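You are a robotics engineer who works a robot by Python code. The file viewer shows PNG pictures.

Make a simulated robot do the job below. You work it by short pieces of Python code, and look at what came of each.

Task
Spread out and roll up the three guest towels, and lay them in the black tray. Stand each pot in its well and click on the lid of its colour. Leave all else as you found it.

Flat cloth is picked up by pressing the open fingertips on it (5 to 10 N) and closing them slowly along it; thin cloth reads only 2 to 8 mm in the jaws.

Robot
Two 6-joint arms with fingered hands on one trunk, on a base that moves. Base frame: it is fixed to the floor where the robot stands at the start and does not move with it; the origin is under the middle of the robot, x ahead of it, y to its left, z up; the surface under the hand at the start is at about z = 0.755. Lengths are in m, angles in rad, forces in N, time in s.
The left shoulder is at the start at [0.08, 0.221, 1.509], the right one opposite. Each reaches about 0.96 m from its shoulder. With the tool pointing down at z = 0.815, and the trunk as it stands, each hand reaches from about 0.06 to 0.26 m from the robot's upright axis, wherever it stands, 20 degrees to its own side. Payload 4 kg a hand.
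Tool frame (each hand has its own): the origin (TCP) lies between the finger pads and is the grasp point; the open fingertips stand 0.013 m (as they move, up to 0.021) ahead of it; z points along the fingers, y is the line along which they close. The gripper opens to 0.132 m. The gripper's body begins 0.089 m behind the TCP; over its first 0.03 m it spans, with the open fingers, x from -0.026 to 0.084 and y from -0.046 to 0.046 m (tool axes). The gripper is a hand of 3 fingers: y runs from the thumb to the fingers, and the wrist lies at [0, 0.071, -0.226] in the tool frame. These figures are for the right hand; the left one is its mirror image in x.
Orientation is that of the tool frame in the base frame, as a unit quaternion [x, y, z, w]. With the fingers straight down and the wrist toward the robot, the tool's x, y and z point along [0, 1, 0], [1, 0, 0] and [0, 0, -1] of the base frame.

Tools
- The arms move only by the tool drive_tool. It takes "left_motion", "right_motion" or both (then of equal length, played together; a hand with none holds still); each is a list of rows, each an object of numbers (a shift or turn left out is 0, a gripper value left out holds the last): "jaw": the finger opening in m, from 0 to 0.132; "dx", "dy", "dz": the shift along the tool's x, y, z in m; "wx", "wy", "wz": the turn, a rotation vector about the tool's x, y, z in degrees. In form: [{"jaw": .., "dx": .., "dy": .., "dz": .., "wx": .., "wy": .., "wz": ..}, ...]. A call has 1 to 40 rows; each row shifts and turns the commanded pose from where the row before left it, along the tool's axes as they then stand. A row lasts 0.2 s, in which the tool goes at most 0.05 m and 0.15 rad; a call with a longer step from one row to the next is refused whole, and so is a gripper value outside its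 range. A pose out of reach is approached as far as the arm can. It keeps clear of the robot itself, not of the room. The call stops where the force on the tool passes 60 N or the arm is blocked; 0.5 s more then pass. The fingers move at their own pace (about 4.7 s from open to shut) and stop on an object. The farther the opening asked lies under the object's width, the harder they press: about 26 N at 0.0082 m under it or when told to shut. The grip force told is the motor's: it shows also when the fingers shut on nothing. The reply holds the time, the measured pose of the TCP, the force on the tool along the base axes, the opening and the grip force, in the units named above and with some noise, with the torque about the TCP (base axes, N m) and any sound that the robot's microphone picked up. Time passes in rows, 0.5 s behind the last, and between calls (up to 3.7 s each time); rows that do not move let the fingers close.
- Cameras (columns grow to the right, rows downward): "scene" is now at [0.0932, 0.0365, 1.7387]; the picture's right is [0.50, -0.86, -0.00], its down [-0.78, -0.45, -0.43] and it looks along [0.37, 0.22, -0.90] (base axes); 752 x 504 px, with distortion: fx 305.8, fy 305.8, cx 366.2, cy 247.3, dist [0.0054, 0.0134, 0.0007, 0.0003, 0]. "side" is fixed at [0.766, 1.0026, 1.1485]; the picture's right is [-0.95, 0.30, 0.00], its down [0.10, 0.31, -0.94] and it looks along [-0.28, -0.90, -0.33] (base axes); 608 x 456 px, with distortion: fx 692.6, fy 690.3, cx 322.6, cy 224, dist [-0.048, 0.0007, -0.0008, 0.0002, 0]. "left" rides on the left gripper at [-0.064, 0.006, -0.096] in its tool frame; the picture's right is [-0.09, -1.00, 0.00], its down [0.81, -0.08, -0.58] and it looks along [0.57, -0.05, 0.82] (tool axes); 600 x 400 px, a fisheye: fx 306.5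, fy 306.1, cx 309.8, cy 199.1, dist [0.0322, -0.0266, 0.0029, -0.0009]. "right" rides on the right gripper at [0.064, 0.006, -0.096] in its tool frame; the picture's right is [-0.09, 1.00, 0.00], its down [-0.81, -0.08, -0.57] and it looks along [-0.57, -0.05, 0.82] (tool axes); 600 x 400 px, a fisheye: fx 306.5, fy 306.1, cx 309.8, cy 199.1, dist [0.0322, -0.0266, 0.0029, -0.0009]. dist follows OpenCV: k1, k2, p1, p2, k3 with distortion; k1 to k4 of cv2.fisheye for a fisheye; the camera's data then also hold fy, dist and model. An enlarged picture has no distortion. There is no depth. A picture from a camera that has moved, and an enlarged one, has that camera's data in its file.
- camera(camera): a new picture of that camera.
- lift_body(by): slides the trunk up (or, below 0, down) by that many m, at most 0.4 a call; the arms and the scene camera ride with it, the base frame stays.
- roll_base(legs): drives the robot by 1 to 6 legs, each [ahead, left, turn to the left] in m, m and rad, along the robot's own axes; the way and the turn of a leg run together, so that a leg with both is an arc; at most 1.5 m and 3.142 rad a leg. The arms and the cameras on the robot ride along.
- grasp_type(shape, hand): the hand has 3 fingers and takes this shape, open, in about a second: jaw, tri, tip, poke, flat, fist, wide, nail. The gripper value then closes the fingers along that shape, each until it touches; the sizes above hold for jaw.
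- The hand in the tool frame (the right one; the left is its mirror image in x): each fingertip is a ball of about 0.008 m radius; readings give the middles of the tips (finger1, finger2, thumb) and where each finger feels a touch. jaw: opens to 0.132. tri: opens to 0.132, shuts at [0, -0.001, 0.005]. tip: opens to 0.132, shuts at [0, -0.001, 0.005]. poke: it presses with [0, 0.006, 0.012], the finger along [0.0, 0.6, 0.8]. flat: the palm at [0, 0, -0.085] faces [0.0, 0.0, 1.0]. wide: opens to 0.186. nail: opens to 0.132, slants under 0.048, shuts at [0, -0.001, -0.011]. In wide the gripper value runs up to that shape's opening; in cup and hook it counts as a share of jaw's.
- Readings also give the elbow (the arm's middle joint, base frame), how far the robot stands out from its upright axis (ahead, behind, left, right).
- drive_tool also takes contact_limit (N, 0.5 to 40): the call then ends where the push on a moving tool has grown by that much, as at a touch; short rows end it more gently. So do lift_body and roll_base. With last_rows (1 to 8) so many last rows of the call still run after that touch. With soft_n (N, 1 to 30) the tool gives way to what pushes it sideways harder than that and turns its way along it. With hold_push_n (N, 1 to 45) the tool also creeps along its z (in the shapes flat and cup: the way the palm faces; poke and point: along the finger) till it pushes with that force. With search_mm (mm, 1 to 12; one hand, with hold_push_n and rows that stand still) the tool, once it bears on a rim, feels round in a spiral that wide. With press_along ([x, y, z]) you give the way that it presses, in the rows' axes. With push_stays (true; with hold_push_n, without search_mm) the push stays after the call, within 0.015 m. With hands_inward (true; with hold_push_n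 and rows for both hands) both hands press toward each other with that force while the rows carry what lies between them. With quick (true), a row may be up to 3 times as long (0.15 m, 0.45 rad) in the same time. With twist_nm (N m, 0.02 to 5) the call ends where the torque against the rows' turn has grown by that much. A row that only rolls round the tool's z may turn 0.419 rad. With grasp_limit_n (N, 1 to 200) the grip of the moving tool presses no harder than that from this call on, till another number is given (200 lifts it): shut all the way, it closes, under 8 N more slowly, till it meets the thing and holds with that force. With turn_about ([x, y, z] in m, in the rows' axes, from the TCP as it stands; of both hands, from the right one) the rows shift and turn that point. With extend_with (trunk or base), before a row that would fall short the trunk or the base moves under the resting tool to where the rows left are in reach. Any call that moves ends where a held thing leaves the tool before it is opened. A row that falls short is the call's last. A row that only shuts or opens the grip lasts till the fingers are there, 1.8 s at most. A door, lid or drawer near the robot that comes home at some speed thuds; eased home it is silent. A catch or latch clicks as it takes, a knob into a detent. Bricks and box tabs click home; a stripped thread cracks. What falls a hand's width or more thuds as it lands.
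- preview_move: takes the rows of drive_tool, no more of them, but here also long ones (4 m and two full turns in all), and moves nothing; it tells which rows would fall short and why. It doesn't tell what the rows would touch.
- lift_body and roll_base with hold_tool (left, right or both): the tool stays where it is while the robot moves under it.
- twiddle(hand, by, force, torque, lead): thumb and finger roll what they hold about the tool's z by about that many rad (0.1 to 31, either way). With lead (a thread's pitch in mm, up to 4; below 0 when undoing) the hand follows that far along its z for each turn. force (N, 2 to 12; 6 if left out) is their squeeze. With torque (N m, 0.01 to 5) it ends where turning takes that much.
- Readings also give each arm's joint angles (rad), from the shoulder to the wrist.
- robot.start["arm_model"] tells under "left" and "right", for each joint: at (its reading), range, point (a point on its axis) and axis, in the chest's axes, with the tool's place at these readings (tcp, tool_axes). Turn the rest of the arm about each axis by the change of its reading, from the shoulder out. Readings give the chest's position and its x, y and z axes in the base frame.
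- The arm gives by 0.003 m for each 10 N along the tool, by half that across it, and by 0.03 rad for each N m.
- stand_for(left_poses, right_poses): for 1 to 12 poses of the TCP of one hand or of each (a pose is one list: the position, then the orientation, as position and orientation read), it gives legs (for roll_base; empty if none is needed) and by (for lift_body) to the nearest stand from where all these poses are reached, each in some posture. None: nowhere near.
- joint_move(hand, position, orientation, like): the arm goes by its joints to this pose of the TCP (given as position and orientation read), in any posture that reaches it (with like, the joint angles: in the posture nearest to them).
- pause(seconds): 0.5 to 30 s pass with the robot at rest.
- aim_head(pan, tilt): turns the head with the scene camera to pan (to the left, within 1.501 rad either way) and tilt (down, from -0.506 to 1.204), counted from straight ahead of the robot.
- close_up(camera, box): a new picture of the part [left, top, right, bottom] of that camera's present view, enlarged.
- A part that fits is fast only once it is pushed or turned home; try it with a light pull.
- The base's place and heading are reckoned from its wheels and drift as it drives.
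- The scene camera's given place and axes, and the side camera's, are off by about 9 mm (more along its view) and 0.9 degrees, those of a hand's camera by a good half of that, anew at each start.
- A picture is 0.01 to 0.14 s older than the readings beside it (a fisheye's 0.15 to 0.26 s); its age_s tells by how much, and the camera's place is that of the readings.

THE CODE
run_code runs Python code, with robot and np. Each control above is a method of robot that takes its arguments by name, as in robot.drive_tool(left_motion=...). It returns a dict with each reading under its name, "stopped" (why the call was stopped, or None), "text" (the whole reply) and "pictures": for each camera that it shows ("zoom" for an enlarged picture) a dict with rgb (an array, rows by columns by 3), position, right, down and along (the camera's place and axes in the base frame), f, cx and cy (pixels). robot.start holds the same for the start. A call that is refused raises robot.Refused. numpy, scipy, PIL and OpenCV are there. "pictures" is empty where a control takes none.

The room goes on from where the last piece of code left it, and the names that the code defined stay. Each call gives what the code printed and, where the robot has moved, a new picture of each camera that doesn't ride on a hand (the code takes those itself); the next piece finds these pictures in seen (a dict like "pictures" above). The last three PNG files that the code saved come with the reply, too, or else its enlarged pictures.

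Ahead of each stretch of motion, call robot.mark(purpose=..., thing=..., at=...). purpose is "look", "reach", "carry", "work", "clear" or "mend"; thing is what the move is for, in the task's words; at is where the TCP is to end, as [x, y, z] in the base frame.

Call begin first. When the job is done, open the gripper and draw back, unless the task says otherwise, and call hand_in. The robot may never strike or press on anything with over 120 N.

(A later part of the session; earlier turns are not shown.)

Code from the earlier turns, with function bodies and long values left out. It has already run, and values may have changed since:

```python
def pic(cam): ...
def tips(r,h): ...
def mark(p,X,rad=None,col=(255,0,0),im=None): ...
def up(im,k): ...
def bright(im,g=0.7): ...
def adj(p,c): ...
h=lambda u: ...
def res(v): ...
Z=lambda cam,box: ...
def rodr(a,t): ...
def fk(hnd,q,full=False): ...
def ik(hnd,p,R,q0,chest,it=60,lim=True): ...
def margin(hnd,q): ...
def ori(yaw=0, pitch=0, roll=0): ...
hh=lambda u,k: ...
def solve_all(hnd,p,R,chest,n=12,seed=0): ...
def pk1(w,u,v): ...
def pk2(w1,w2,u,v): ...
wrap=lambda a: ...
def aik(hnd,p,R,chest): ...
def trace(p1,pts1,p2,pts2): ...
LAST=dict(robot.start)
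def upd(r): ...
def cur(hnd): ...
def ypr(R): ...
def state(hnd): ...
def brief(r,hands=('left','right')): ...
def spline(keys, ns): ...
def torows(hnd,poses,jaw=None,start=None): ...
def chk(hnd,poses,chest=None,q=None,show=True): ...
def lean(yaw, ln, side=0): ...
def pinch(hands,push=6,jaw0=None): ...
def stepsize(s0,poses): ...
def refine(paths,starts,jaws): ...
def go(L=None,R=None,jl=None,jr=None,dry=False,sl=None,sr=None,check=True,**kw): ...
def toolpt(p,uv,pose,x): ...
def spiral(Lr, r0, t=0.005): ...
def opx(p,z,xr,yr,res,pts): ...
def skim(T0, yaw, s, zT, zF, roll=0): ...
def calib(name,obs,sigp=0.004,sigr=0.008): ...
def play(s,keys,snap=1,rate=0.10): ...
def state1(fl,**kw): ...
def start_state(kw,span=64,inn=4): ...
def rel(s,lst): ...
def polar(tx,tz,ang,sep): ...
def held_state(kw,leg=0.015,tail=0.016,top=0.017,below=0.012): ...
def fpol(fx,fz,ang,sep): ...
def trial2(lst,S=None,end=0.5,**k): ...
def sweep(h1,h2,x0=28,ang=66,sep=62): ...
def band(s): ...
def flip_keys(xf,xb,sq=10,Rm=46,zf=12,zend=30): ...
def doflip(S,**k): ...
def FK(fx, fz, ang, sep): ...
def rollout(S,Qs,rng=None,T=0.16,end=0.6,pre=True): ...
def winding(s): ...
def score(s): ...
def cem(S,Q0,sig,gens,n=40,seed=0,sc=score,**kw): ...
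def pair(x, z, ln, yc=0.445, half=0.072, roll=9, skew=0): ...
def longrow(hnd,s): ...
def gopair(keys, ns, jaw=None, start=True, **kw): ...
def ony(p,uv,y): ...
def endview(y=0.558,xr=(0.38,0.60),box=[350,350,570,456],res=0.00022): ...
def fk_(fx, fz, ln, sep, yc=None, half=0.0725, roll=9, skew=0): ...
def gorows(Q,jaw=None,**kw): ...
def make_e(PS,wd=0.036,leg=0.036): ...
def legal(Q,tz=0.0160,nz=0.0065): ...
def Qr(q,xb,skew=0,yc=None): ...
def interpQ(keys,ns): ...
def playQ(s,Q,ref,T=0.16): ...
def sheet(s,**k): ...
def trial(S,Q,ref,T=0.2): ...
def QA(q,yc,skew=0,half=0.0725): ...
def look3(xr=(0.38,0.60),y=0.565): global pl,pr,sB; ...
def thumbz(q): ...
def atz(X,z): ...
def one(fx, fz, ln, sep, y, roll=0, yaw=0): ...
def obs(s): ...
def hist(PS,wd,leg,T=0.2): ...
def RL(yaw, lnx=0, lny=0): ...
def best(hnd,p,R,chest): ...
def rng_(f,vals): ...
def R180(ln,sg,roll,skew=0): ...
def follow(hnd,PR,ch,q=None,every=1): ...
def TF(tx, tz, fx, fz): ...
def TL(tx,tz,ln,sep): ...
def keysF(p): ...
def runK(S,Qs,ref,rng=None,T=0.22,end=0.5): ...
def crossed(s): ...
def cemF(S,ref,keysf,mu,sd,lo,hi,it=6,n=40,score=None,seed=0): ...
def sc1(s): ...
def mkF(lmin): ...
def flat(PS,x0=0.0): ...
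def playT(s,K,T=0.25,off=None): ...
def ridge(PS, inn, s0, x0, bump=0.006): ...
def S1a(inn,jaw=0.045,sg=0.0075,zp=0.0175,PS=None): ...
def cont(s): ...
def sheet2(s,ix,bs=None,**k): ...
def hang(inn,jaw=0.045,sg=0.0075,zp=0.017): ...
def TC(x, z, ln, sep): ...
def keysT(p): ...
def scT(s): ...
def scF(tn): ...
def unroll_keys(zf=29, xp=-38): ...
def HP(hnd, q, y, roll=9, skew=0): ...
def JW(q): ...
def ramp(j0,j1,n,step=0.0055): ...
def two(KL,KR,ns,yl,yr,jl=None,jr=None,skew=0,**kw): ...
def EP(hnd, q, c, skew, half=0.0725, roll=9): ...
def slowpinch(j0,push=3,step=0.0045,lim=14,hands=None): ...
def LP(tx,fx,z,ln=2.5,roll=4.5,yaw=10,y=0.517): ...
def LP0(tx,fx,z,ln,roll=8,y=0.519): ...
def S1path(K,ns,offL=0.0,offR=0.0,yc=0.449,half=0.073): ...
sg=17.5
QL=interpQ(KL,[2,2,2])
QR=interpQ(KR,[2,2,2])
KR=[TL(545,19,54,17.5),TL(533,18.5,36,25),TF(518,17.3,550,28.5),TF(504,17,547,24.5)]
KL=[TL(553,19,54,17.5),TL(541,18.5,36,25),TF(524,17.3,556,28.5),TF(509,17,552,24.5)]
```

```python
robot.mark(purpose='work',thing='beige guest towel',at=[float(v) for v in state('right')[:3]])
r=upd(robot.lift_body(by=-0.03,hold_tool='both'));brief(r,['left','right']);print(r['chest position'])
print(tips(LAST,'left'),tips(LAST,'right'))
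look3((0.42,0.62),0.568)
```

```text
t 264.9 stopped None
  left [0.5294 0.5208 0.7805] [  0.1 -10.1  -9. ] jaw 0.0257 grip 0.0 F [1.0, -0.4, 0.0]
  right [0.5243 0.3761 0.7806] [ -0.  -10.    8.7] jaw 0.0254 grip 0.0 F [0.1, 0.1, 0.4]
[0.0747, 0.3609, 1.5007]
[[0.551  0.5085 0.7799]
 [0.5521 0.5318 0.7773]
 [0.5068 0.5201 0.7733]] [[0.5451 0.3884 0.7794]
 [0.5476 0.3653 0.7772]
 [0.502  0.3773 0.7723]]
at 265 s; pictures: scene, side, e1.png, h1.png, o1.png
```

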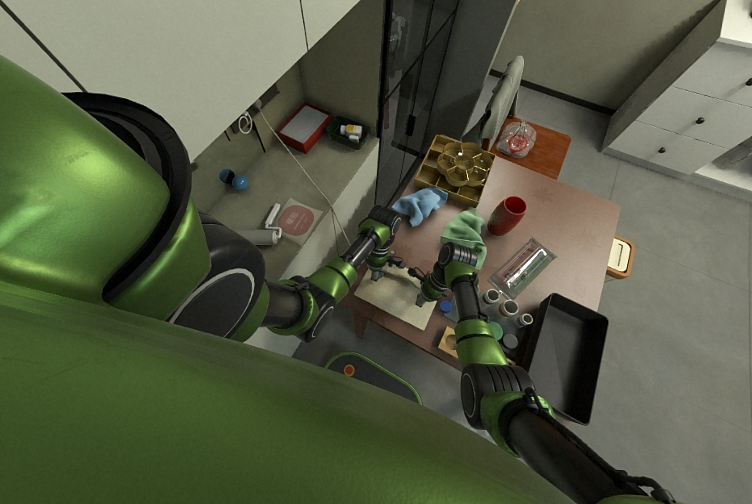

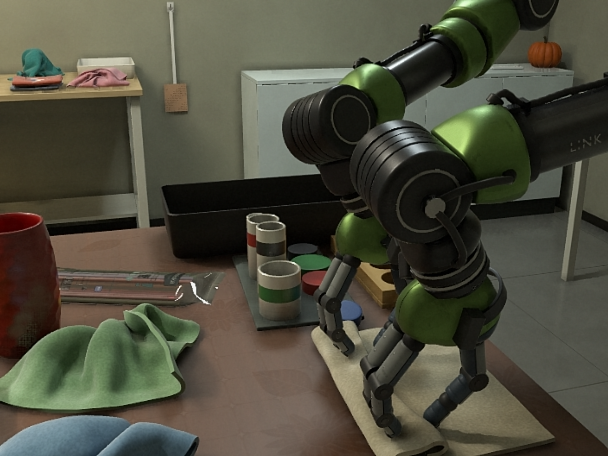

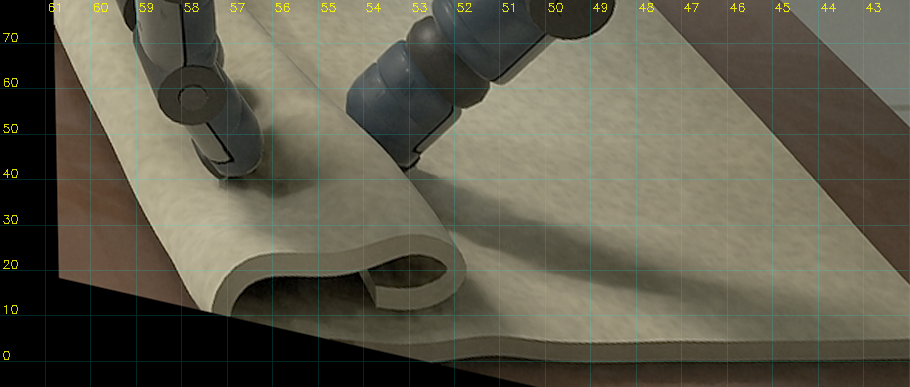

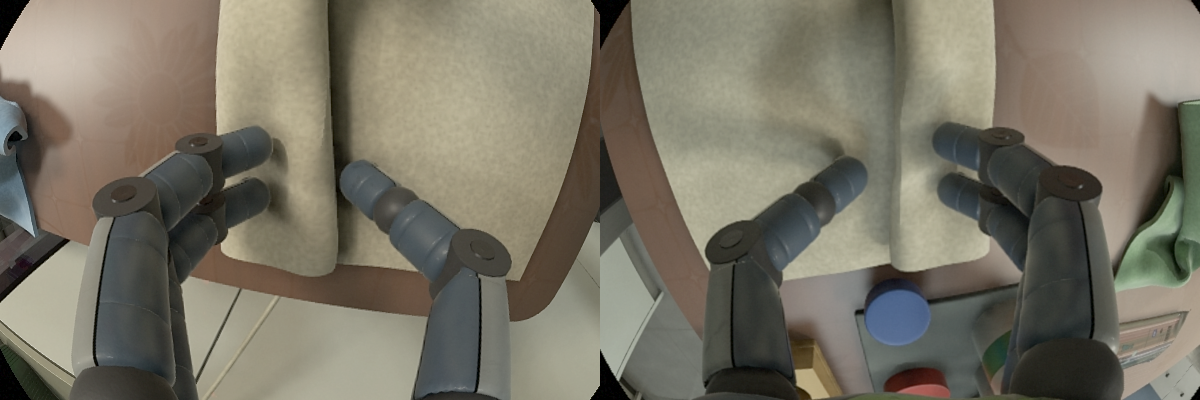

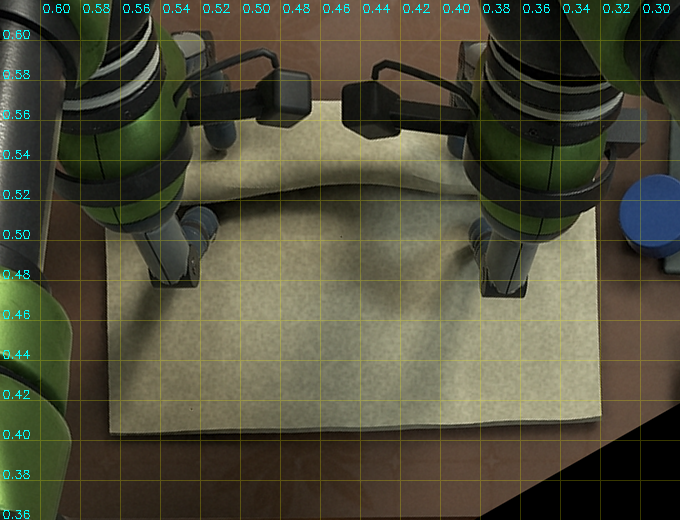

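```python
KR=[TF(502,17,546,24),TF(505,31,547,29.5),TF(523,32.5,550,30.5),TF(531,22,557,28)]
KL=[TF(507,17.7,551.5,23.2),TF(505,32,550,29.5),TF(522,33.5,550,30.5),TF(529,22,555,28)]
robot.mark(purpose='reach',thing='beige guest towel',at=[0.543,0.376,0.785])
two(KL,KR,[2,3,2],0.521,0.376)
print(tips(LAST,'left'),tips(LAST,'right'))
look3((0.42,0.62),0.568)
```

```text
t 267.8 stopped None
  left [0.5405 0.5209 0.7846] [ -0.2 -12.7  -9.1] jaw 0.0115 grip 0.0 F [1.0, -0.6, 0.0]
  right [0.5425 0.3761 0.7854] [  0.  -13.    9.1] jaw 0.0056 grip 0.7 F [0.2, -0.2, 0.8]
[[0.5546 0.5086 0.785 ]
 [0.5543 0.5319 0.7803]
 [0.5257 0.5202 0.778 ]] [[0.5531 0.3879 0.7849]
 [0.5541 0.3649 0.7806]
 [0.5346 0.3768 0.7804]]
at 268 s; pictures: scene, side, e1.png, h1.png, o1.png
```

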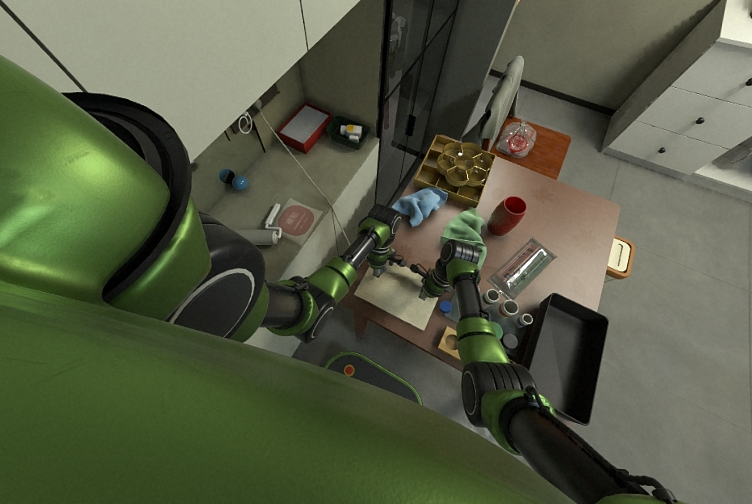

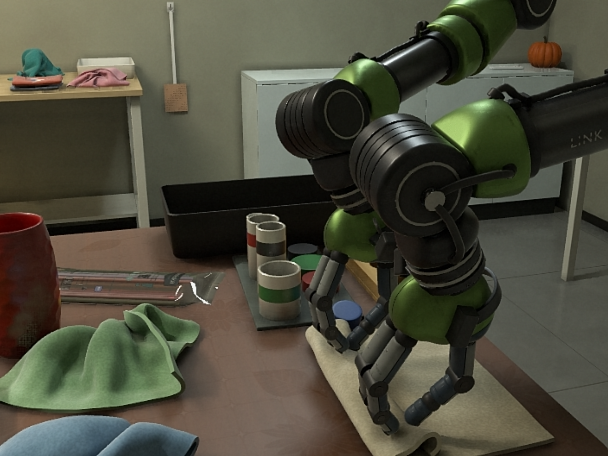

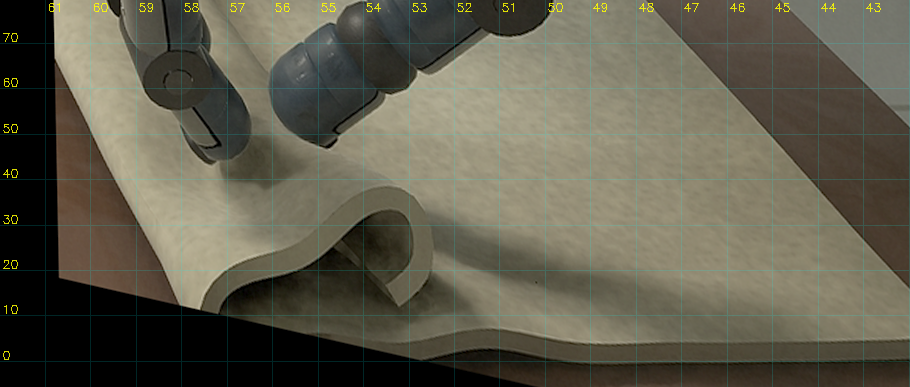

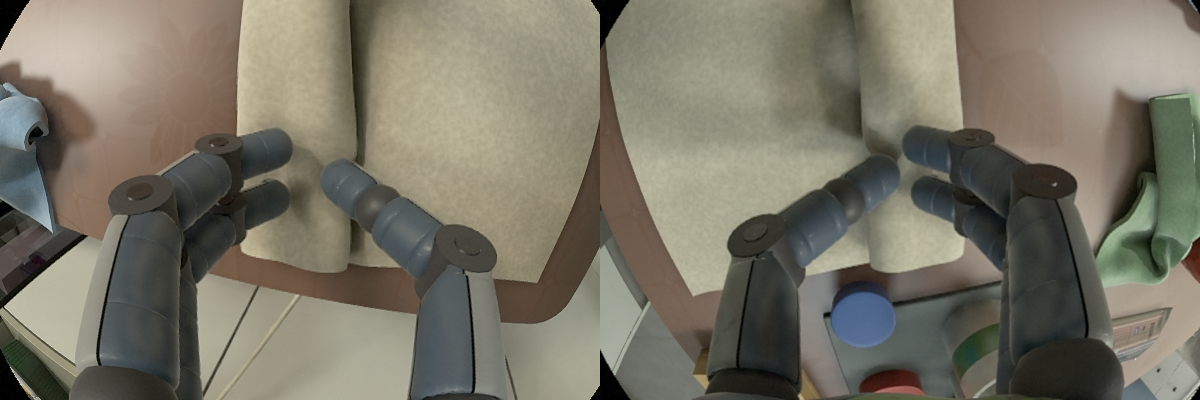

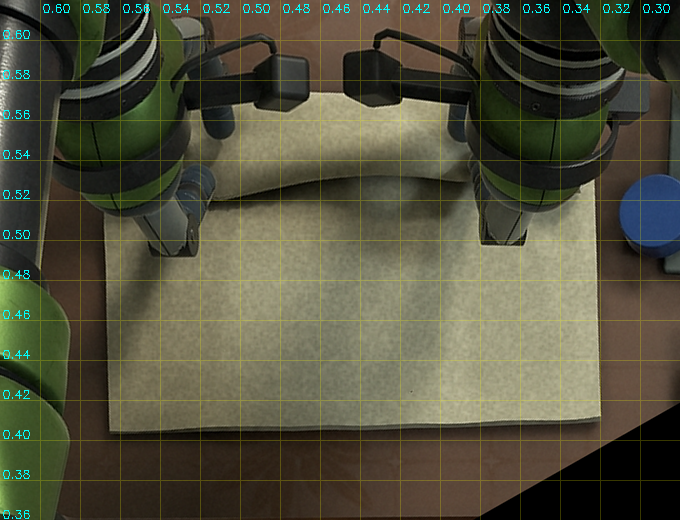

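```python
KR=[TF(531,22,557,28),TF(536,20,563,29),TF(505,20,549,31),TF(474,20.3,534,27),TF(472,20.3,533,13.5)]
KL=[TF(526,22.5,554.5,27.5),TF(530,19.7,559,29),TF(500,19.7,548,31),TF(468,20,534,27),TF(466,20,533,13.5)]
robot.mark(purpose='work',thing='beige guest towel',at=[0.502,0.376,0.777])
two(KL,KR,[2,4,4,2],0.521,0.376)
print(tips(LAST,'left'),tips(LAST,'right'))
look3((0.38,0.58),0.568)
```

```text
t 270.7 stopped None
  left [0.5009 0.5207 0.7796] [ 0.   5.2 -8.9] jaw 0.0508 grip 0.0 F [2.6, 0.1, 5.7]
  right [0.505  0.3765 0.7799] [-0.   5.9  8.9] jaw 0.0443 grip 0.1 F [1.7, -0.6, 7.0]
[[0.5334 0.5088 0.7735]
 [0.5336 0.5317 0.7701]
 [0.4666 0.52   0.7791]] [[0.5346 0.3891 0.7746]
 [0.5344 0.3654 0.7703]
 [0.4742 0.377  0.7798]]
at 271 s; pictures: scene, side, e1.png, h1.png, o1.png
```

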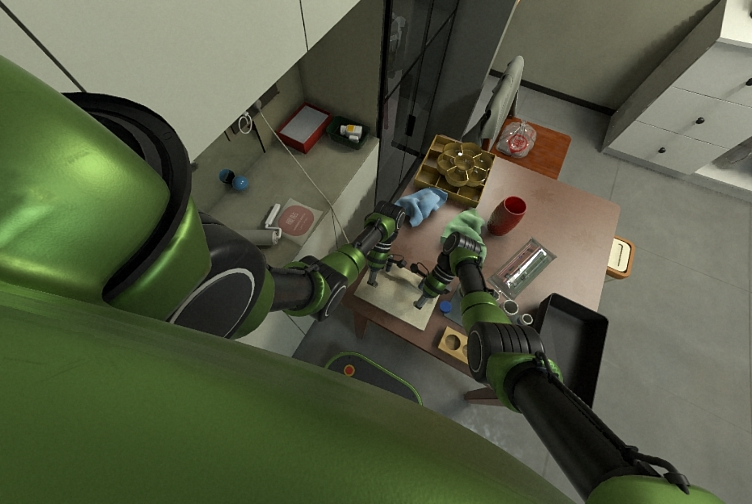

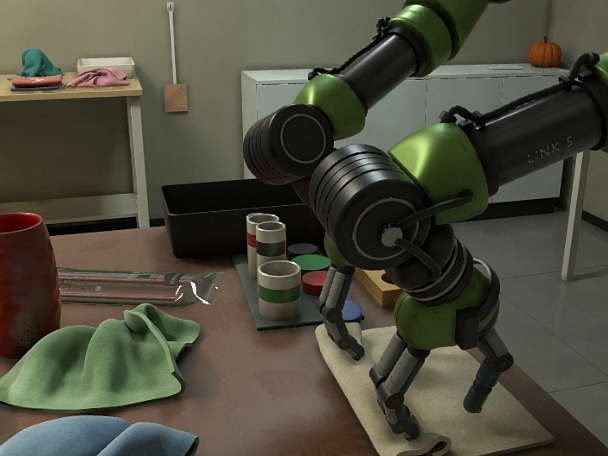

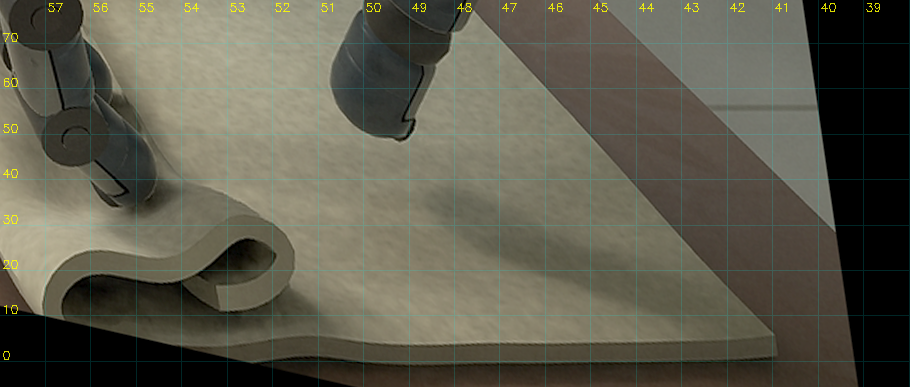

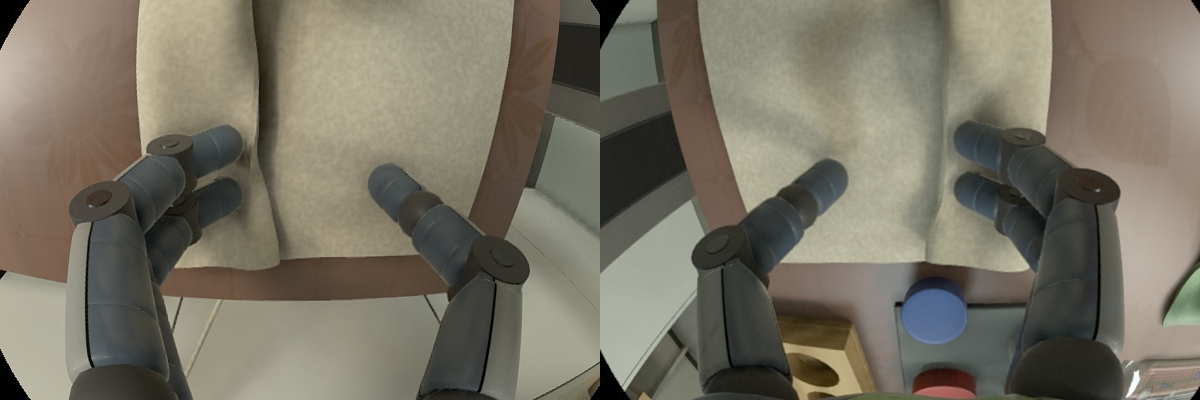

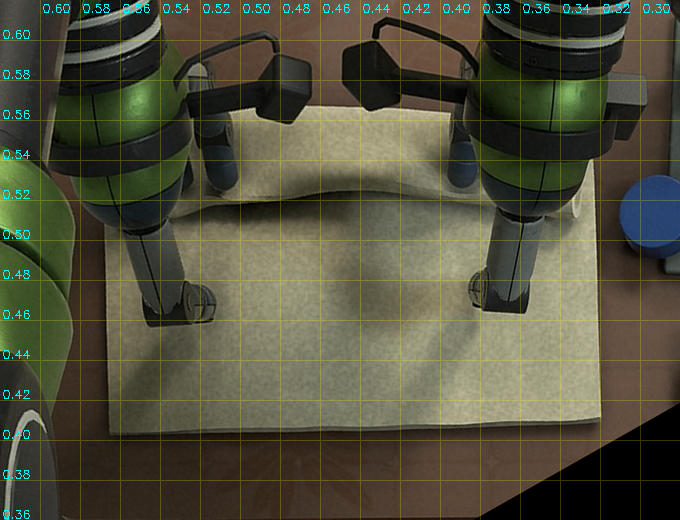

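```python
sl=state('left');sr=state('right')
def off(s,dx,dz,dp): return s+[dx,0,dz,0,dp,0]
KK=[(-0.004,0.001,-1),(-0.03,0.001,-3),(-0.062,0.001,-4.5),(-0.066,0.004,-5),(-0.066,0.016,-6)]
ns=[1,3,3,1,2]
L=spline([sl]+[off(sl,*k) for k in KK],ns);R=spline([sr]+[off(sr,k[0]-0.001,*k[1:]) for k in KK],ns)
robot.mark(purpose='work',thing='beige guest towel',at=[float(v) for v in R[-1][:3]])
go(L,R,None,None,dry=True)
```

```text
left margin,row,joint (np.float64(-0.04), 9, 4) max step 0.05 end q [-0.07 -0.03  1.4   0.18 -2.04  0.04]
right margin,row,joint (np.float64(0.12), 9, 4) max step 0.08 end q [-0.52  0.13  1.2   0.46 -1.89  0.48]
10 rows; left hand would fall short: row 9, 10 (row 9: joint 5 at its end (1 is at the shoulder); short by 0.007 m and 0.0 rad; the last pose is in reach with the trunk moved by 0.05 m; with extend_with the robot looks for a place from which the rows are in reach)
left fingertips at the last pose, as now bent (base frame): [[0.467, 0.509, 0.79], [0.468, 0.532, 0.786], [0.4, 0.521, 0.789]]
right fingertips at the last pose, as now bent (base frame): [[0.467, 0.389, 0.79], [0.467, 0.365, 0.786], [0.406, 0.377, 0.79]]
at 271 s; pictures: scene, side
```

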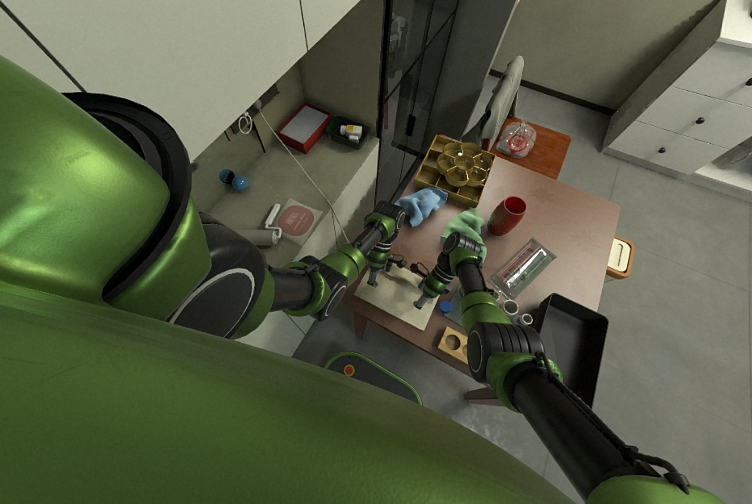

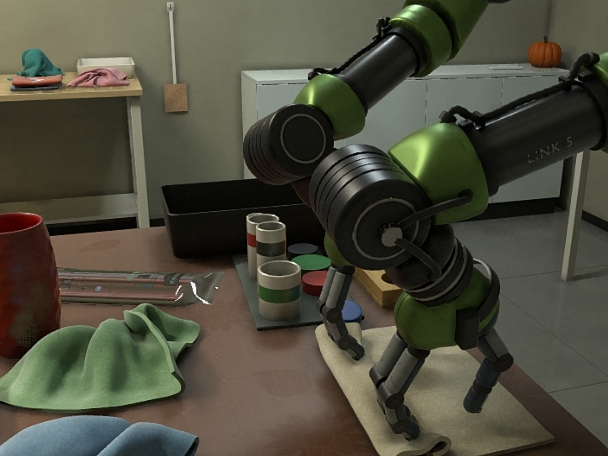

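```python
KL=[(533.5,16.3,-5.2,67),(529,17.5,-4,67),(505,17.5,-1,67),(478,17.5,2,67),(477,22,3.5,67),(477,33,6,67)]
KR=[(534.5,17,-5.9,61),(530,18,-4,61),(506,18,-1,61),(479,18,2,61),(478,22,3.5,61),(478,33,6,61)]
ns=[1,3,3,1,2]
L=[HP('left',q,0.521) for q in interpQ(KL,ns)];R=[HP('right',q,0.376) for q in interpQ(KR,ns)]
robot.mark(purpose='work',thing='beige guest towel',at=[float(v) for v in R[-1][:3]])
go(L,R,None,None)
print(tips(LAST,'left'),tips(LAST,'right'))
look3((0.38,0.58),0.568)
```

```text
t 274.3 stopped None
  left [0.443  0.5216 0.7863] [-0.1 -5.6 -8.9] jaw 0.0505 grip 0.0 F [1.4, -0.1, -0.5]
  right [0.446  0.3753 0.7875] [-0.1 -5.4  9.1] jaw 0.044 grip 0.1 F [0.1, 0.1, 0.4]
[[0.476  0.5096 0.7864]
 [0.4766 0.5328 0.7826]
 [0.4094 0.521  0.7793]] [[0.4761 0.3879 0.7881]
 [0.4767 0.3641 0.7838]
 [0.4158 0.3759 0.7814]]
at 274 s; pictures: scene, side, e1.png, h1.png, o1.png
```

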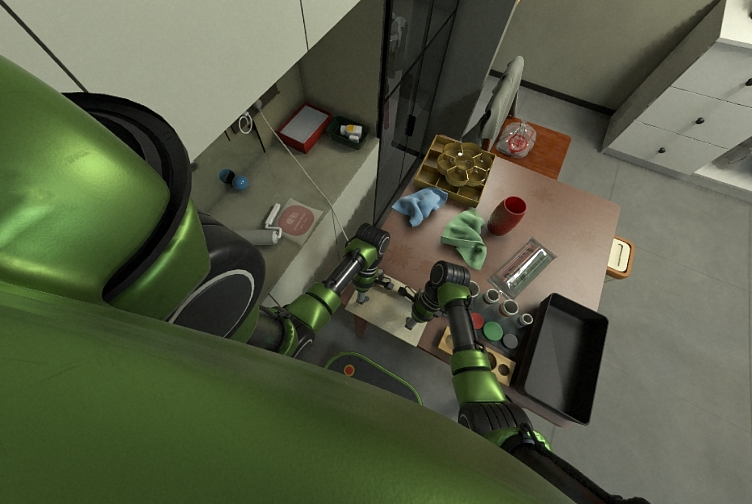

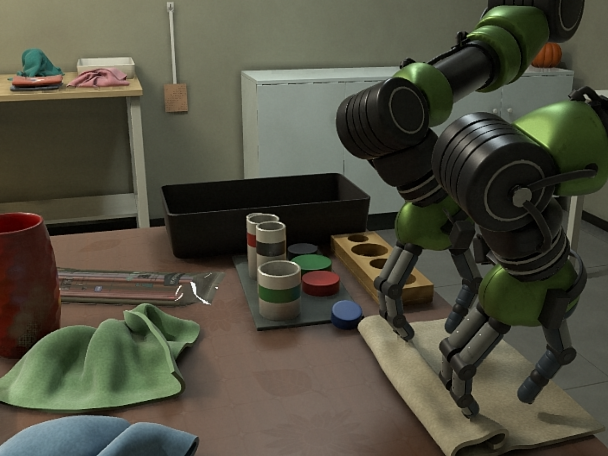

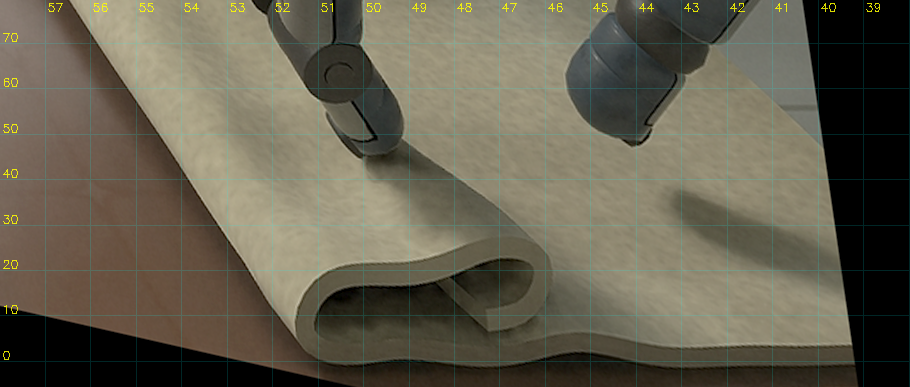

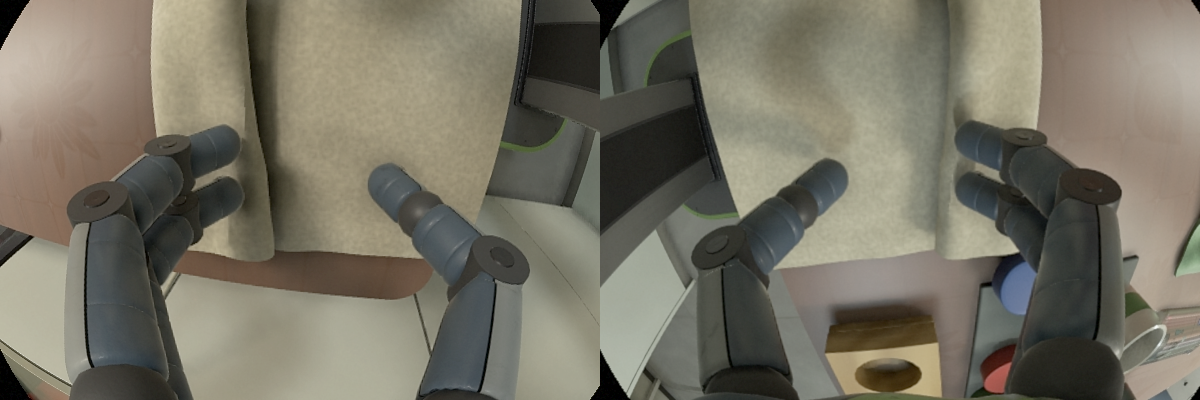

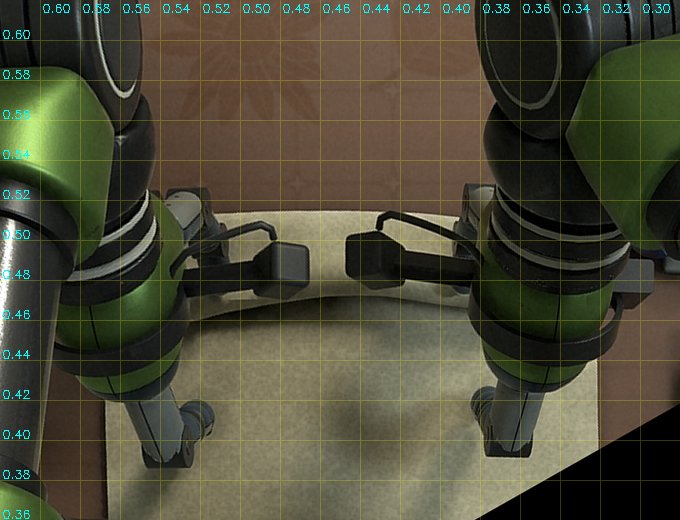

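```python
KL=[TF(409.4,23.8,476.3,29),TF(437,36,502,41),TF(472,37,533,37),TF(474,19.3,534,13.5)]
KR=[TF(415.8,25.9,476.4,30.5),TF(441,36,501,40),TF(474,36,533,36),TF(476,19.3,534,13.5)]
robot.mark(purpose='reach',thing='beige guest towel',at=[0.505,0.376,0.777])
two(KL,KR,[2,2,3],0.521,0.376)
print(tips(LAST,'left'),tips(LAST,'right'))
look3((0.38,0.58),0.568)
```

```text
left margin,row,joint (np.float64(-0.02), 4, 4) max step 0.11 end q [-0.05  0.29  0.9   0.17 -1.98  0.01]
right margin,row,joint (np.float64(0.16), 3, 4) max step 0.17 end q [-0.42  0.49  0.58  0.42 -1.77  0.31]
7 rows; left hand would fall short: row 4 (row 4: joint 5 at its end (1 is at the shoulder); short by 0.011 m and 0.052 rad; another posture of the arm reaches the last pose; with extend_with the robot looks for a place from which the rows are in reach)
left fingertips at the last pose, as now bent (base frame): [[0.537, 0.508, 0.77], [0.537, 0.532, 0.767], [0.47, 0.52, 0.776]]
right fingertips at the last pose, as now bent (base frame): [[0.535, 0.389, 0.77], [0.535, 0.365, 0.766], [0.474, 0.377, 0.775]]
Traceback (most recent call last):
  File "code161", line 4, in <module>
    two(KL,KR,[2,2,3],0.521,0.376)
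    ~~~^^^^^^^^^^^^^^^^^^^^^^^^^^^
  File "code125", line 5, in two
    return go(L,R,[JW(q) for q in QL] if jl is None else jl,[JW(q) for q in QR] if jr is None else jr,**kw)
  File "code17", line 24, in go
    raise RuntimeError('would fall short')
RuntimeError: would fall short
at 274 s; pictures: scene, side
```

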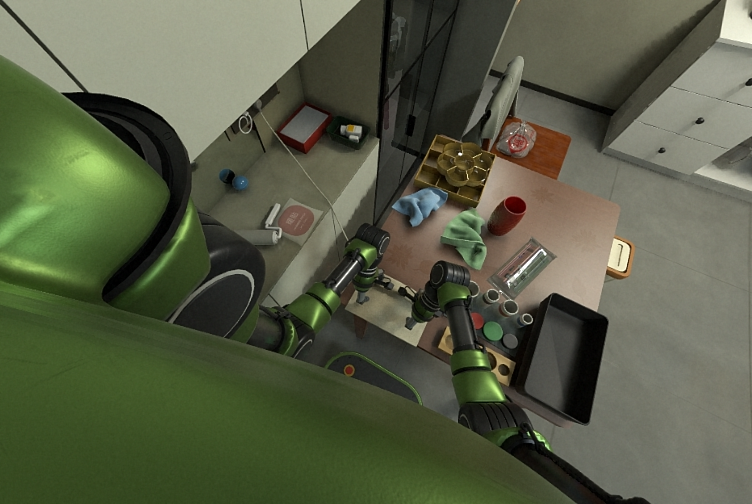

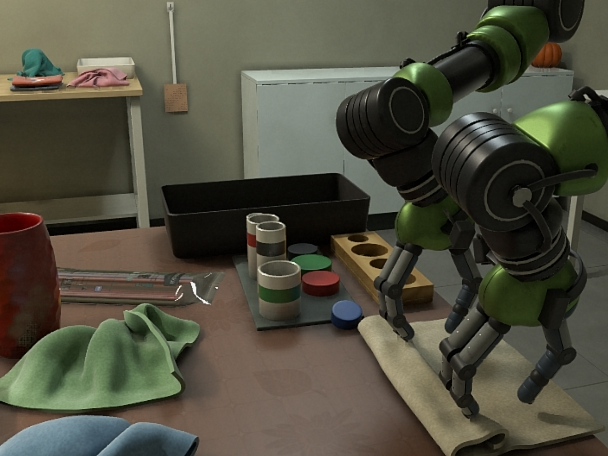

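```python
KL=[TF(409.4,23.8,476.3,29),TF(437,35,502,42),TF(472,35,533,39),TF(474,17,534,13.5)]
KR=[TF(415.8,25.9,476.4,30.5),TF(441,35,501,41),TF(474,35,533,38),TF(476,17,534,13.5)]
robot.mark(purpose='reach',thing='beige guest towel',at=[0.505,0.376,0.777])
two(KL,KR,[2,2,3],0.521,0.376)
print(tips(LAST,'left'),tips(LAST,'right'))
look3((0.38,0.58),0.568)
```

```text
t 276.3 stopped None
  left [0.5044 0.5212 0.7757] [-0.   3.3 -9.1] jaw 0.044 grip 0.0 F [0.7, -0.3, 0.6]
  right [0.5054 0.376  0.7748] [0.  3.4 8.8] jaw 0.0425 grip 0.2 F [0.7, 0.2, 1.8]
[[0.5338 0.5084 0.7706]
 [0.534  0.5327 0.7669]
 [0.4726 0.5204 0.774 ]] [[0.5343 0.3888 0.7693]
 [0.5346 0.3646 0.7663]
 [0.4753 0.3771 0.7725]]
at 276 s; pictures: scene, side, e1.png, h1.png, o1.png
```

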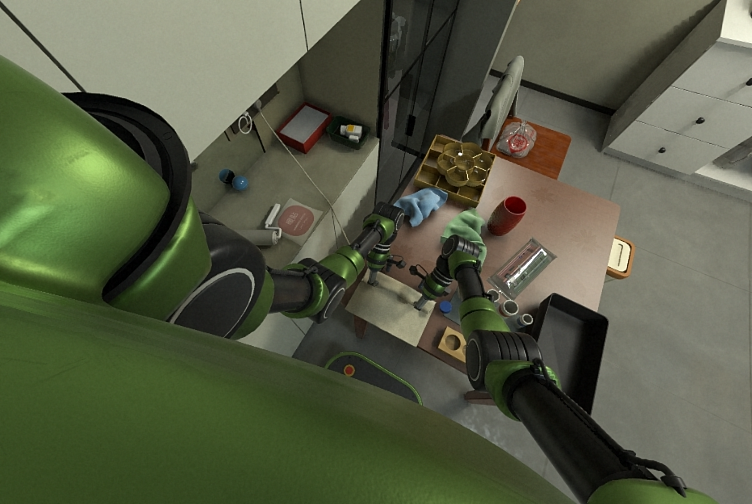

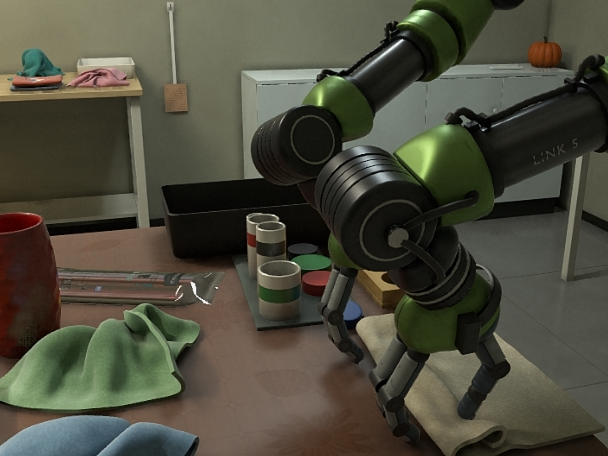

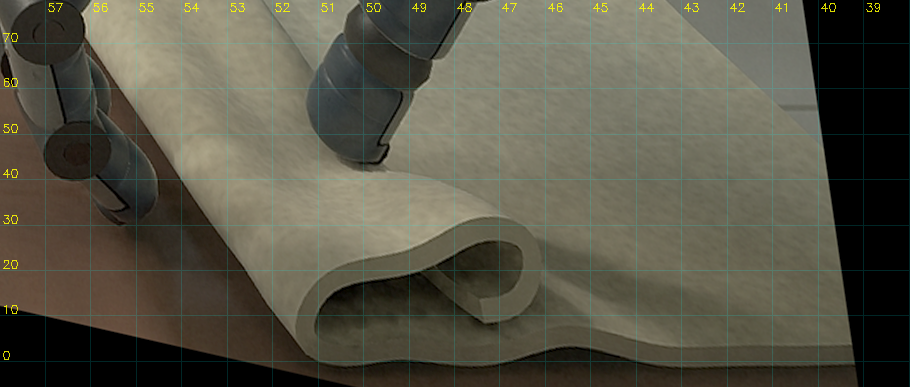

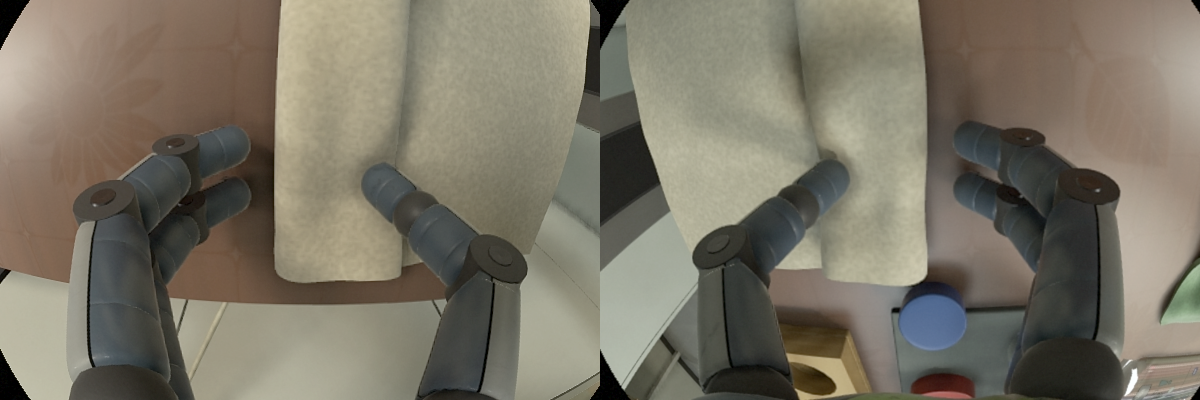

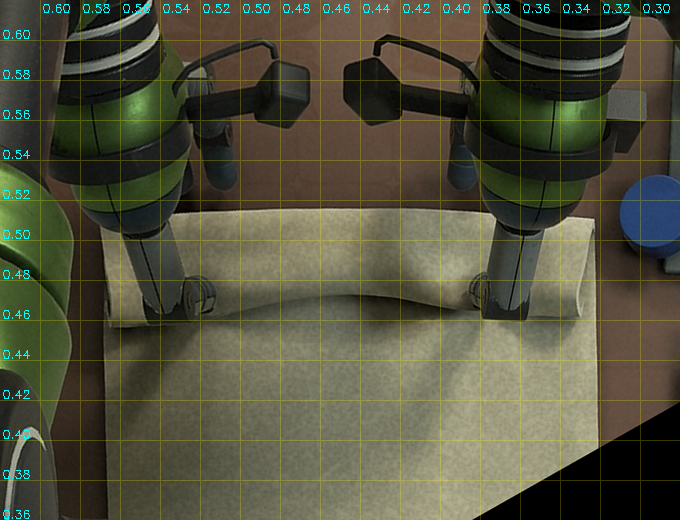

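```python
KL=[TF(473,17.5,534,13.3),TF(476,16.5,512,14),TF(479,17.5,504,17.5)]
KR=[TF(475.3,17,534.5,12.5),TF(476,16.5,512,13.5),TF(479,17.5,504,17)]
robot.mark(purpose='work',thing='beige guest towel',at=[0.491,0.376,0.777])
two(KL,KR,[5,3],0.521,0.376,grasp_limit_n=8)
print(tips(LAST,'left'),tips(LAST,'right'))
look3((0.38,0.58),0.568)
```

```text
t 278.5 stopped None
  left [0.4914 0.5205 0.7774] [ 0.   0.  -9.1] jaw 0.0146 grip 8.2 F [0.9, -0.6, -0.2]
  right [0.4909 0.3767 0.7775] [0.  1.2 9. ] jaw 0.0133 grip 8.2 F [0.7, 0.3, 0.8]
[[0.5025 0.5077 0.7753]
 [0.5033 0.5319 0.7715]
 [0.4802 0.5196 0.7756]] [[0.5018 0.389  0.7751]
 [0.5008 0.3649 0.7718]
 [0.4795 0.3767 0.7754]]
at 279 s; pictures: scene, side, e1.png, h1.png, o1.png
```

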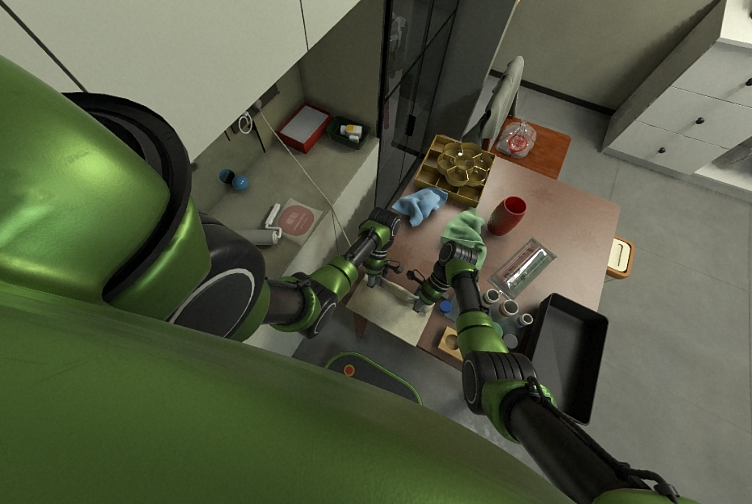

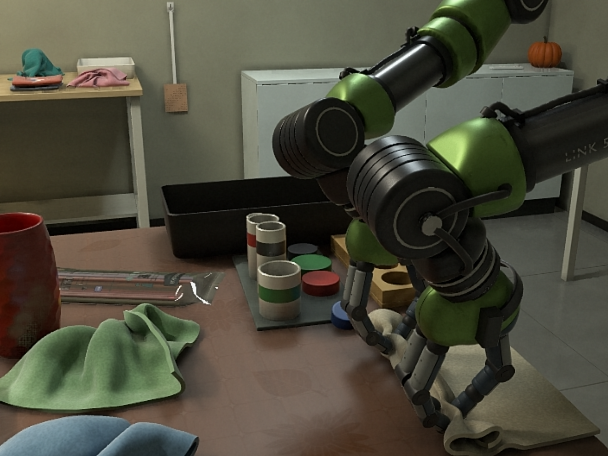

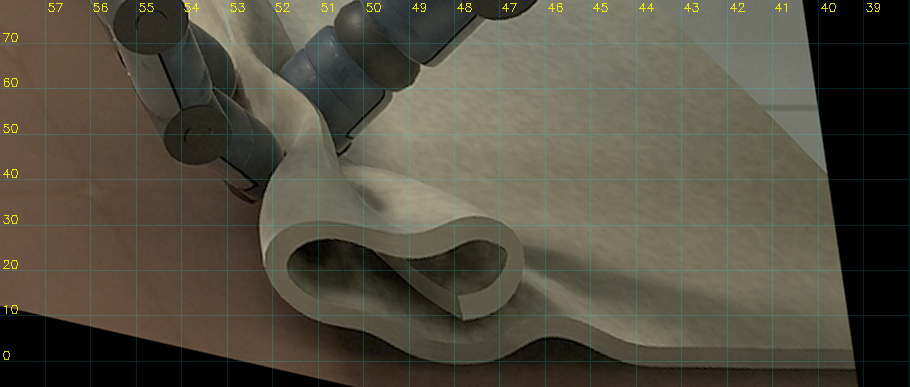

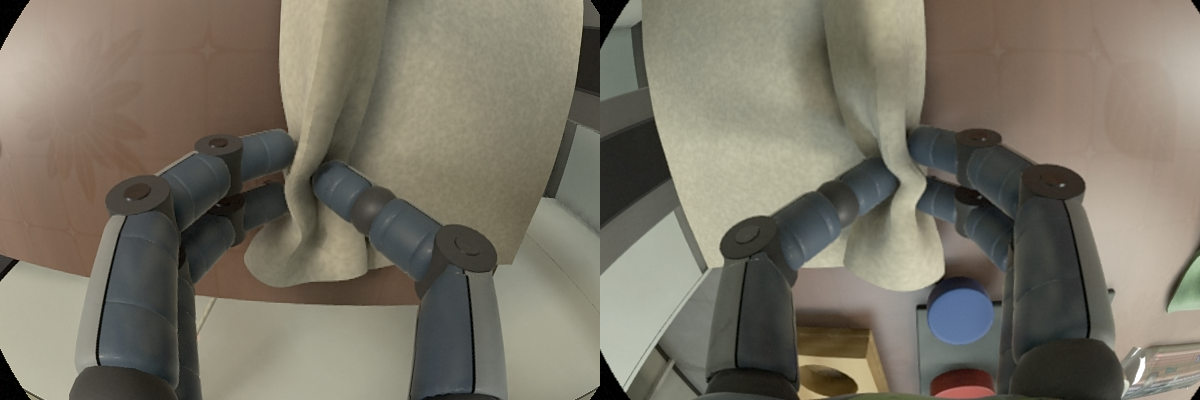

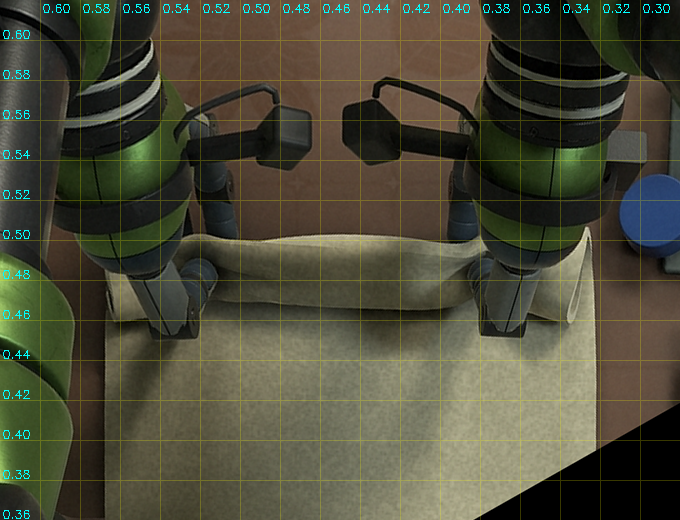

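```python
K=[TL(480,20,0,22),TL(490,35,11,22),TL(522,47,22,22)]
Q=interpQ(K,[2,3])
robot.mark(purpose='work',thing='beige guest towel',at=[0.53,0.376,0.81])
go([HP('left',q,0.521) for q in Q],[HP('right',q,0.376) for q in Q],None,None)
look3((0.40,0.60),0.568)
```

```text
t 280.2 stopped None
  left [0.5305 0.5211 0.81  ] [ -0.1 -21.8  -9.1] jaw 0.0115 grip 7.9 F [0.6, -2.7, -0.3]
  right [0.5308 0.3756 0.8104] [  0.1 -21.9   9.1] jaw 0.0121 grip 8.0 F [-0.5, 1.5, 0.2]
at 280 s; pictures: scene, side, e1.png, h1.png, o1.png
```

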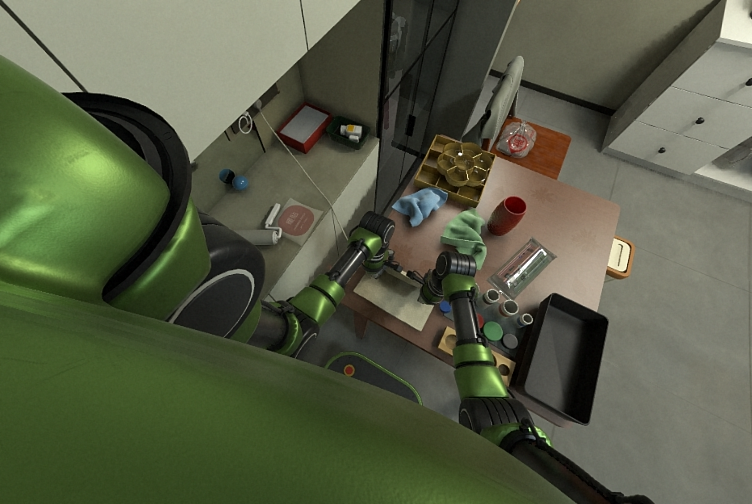

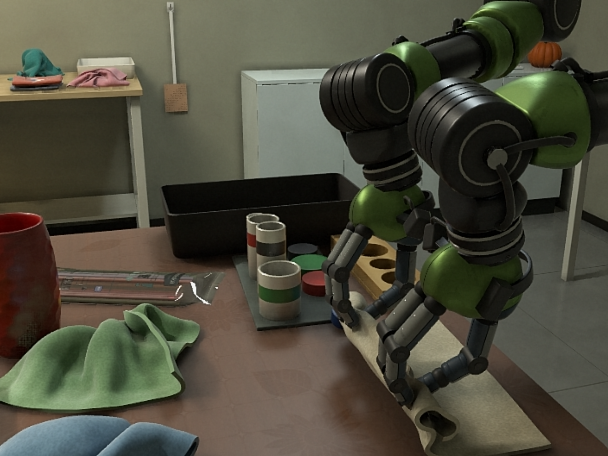

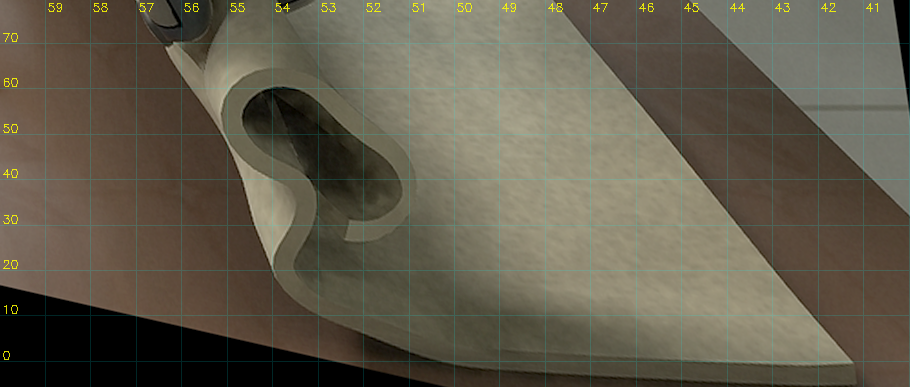

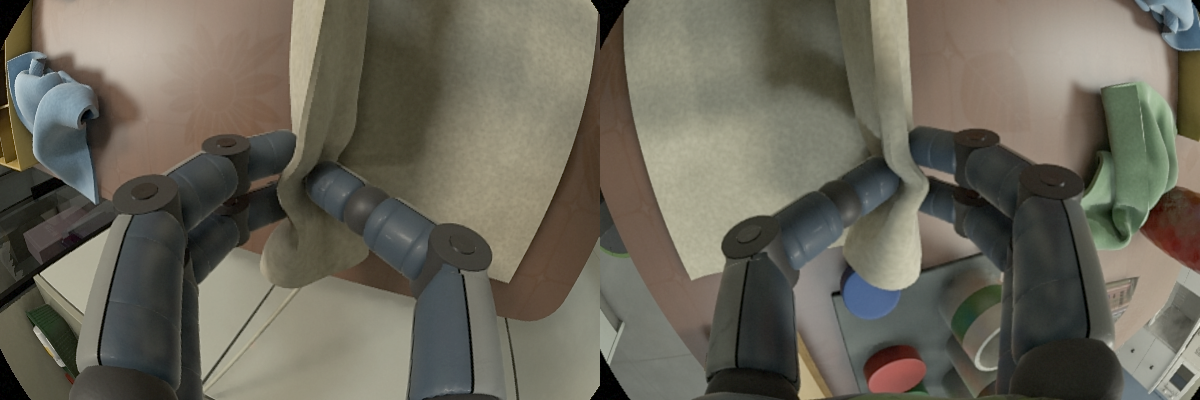

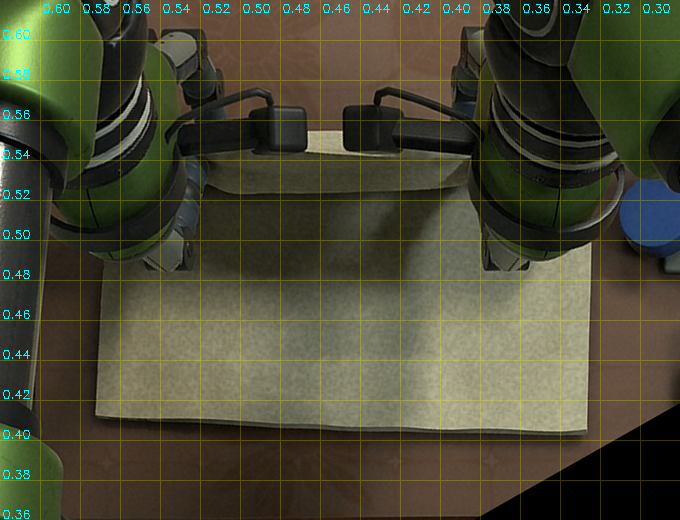

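```python
K=[TL(522,47,22,22),TL(529,39,42,22),TL(523,27,54,22),TL(500,19.5,54,22)]
Q=interpQ(K,[3,2,3])
robot.mark(purpose='work',thing='beige guest towel',at=[0.503,0.376,0.787])
go([HP('left',q,0.521) for q in Q],[HP('right',q,0.376) for q in Q],None,None)
print(tips(LAST,'left'),tips(LAST,'right'))
look3((0.40,0.60),0.571)
```

```text
t 282.3 stopped None
  left [0.5023 0.5212 0.787 ] [ -0.2 -54.3  -8.4] jaw 0.0065 grip 0.6 F [0.3, -2.2, 0.2]
  right [0.5029 0.3764 0.7865] [ -0.7 -54.2   9.4] jaw 0.0109 grip 7.3 F [-0.5, 0.9, 0.0]
[[0.5124 0.5077 0.794 ]
 [0.513  0.5321 0.7916]
 [0.4991 0.5219 0.7772]] [[0.5109 0.3896 0.7942]
 [0.5131 0.3645 0.7913]
 [0.4981 0.3768 0.7785]]
at 283 s; pictures: scene, side, e1.png, h1.png, o1.png
```

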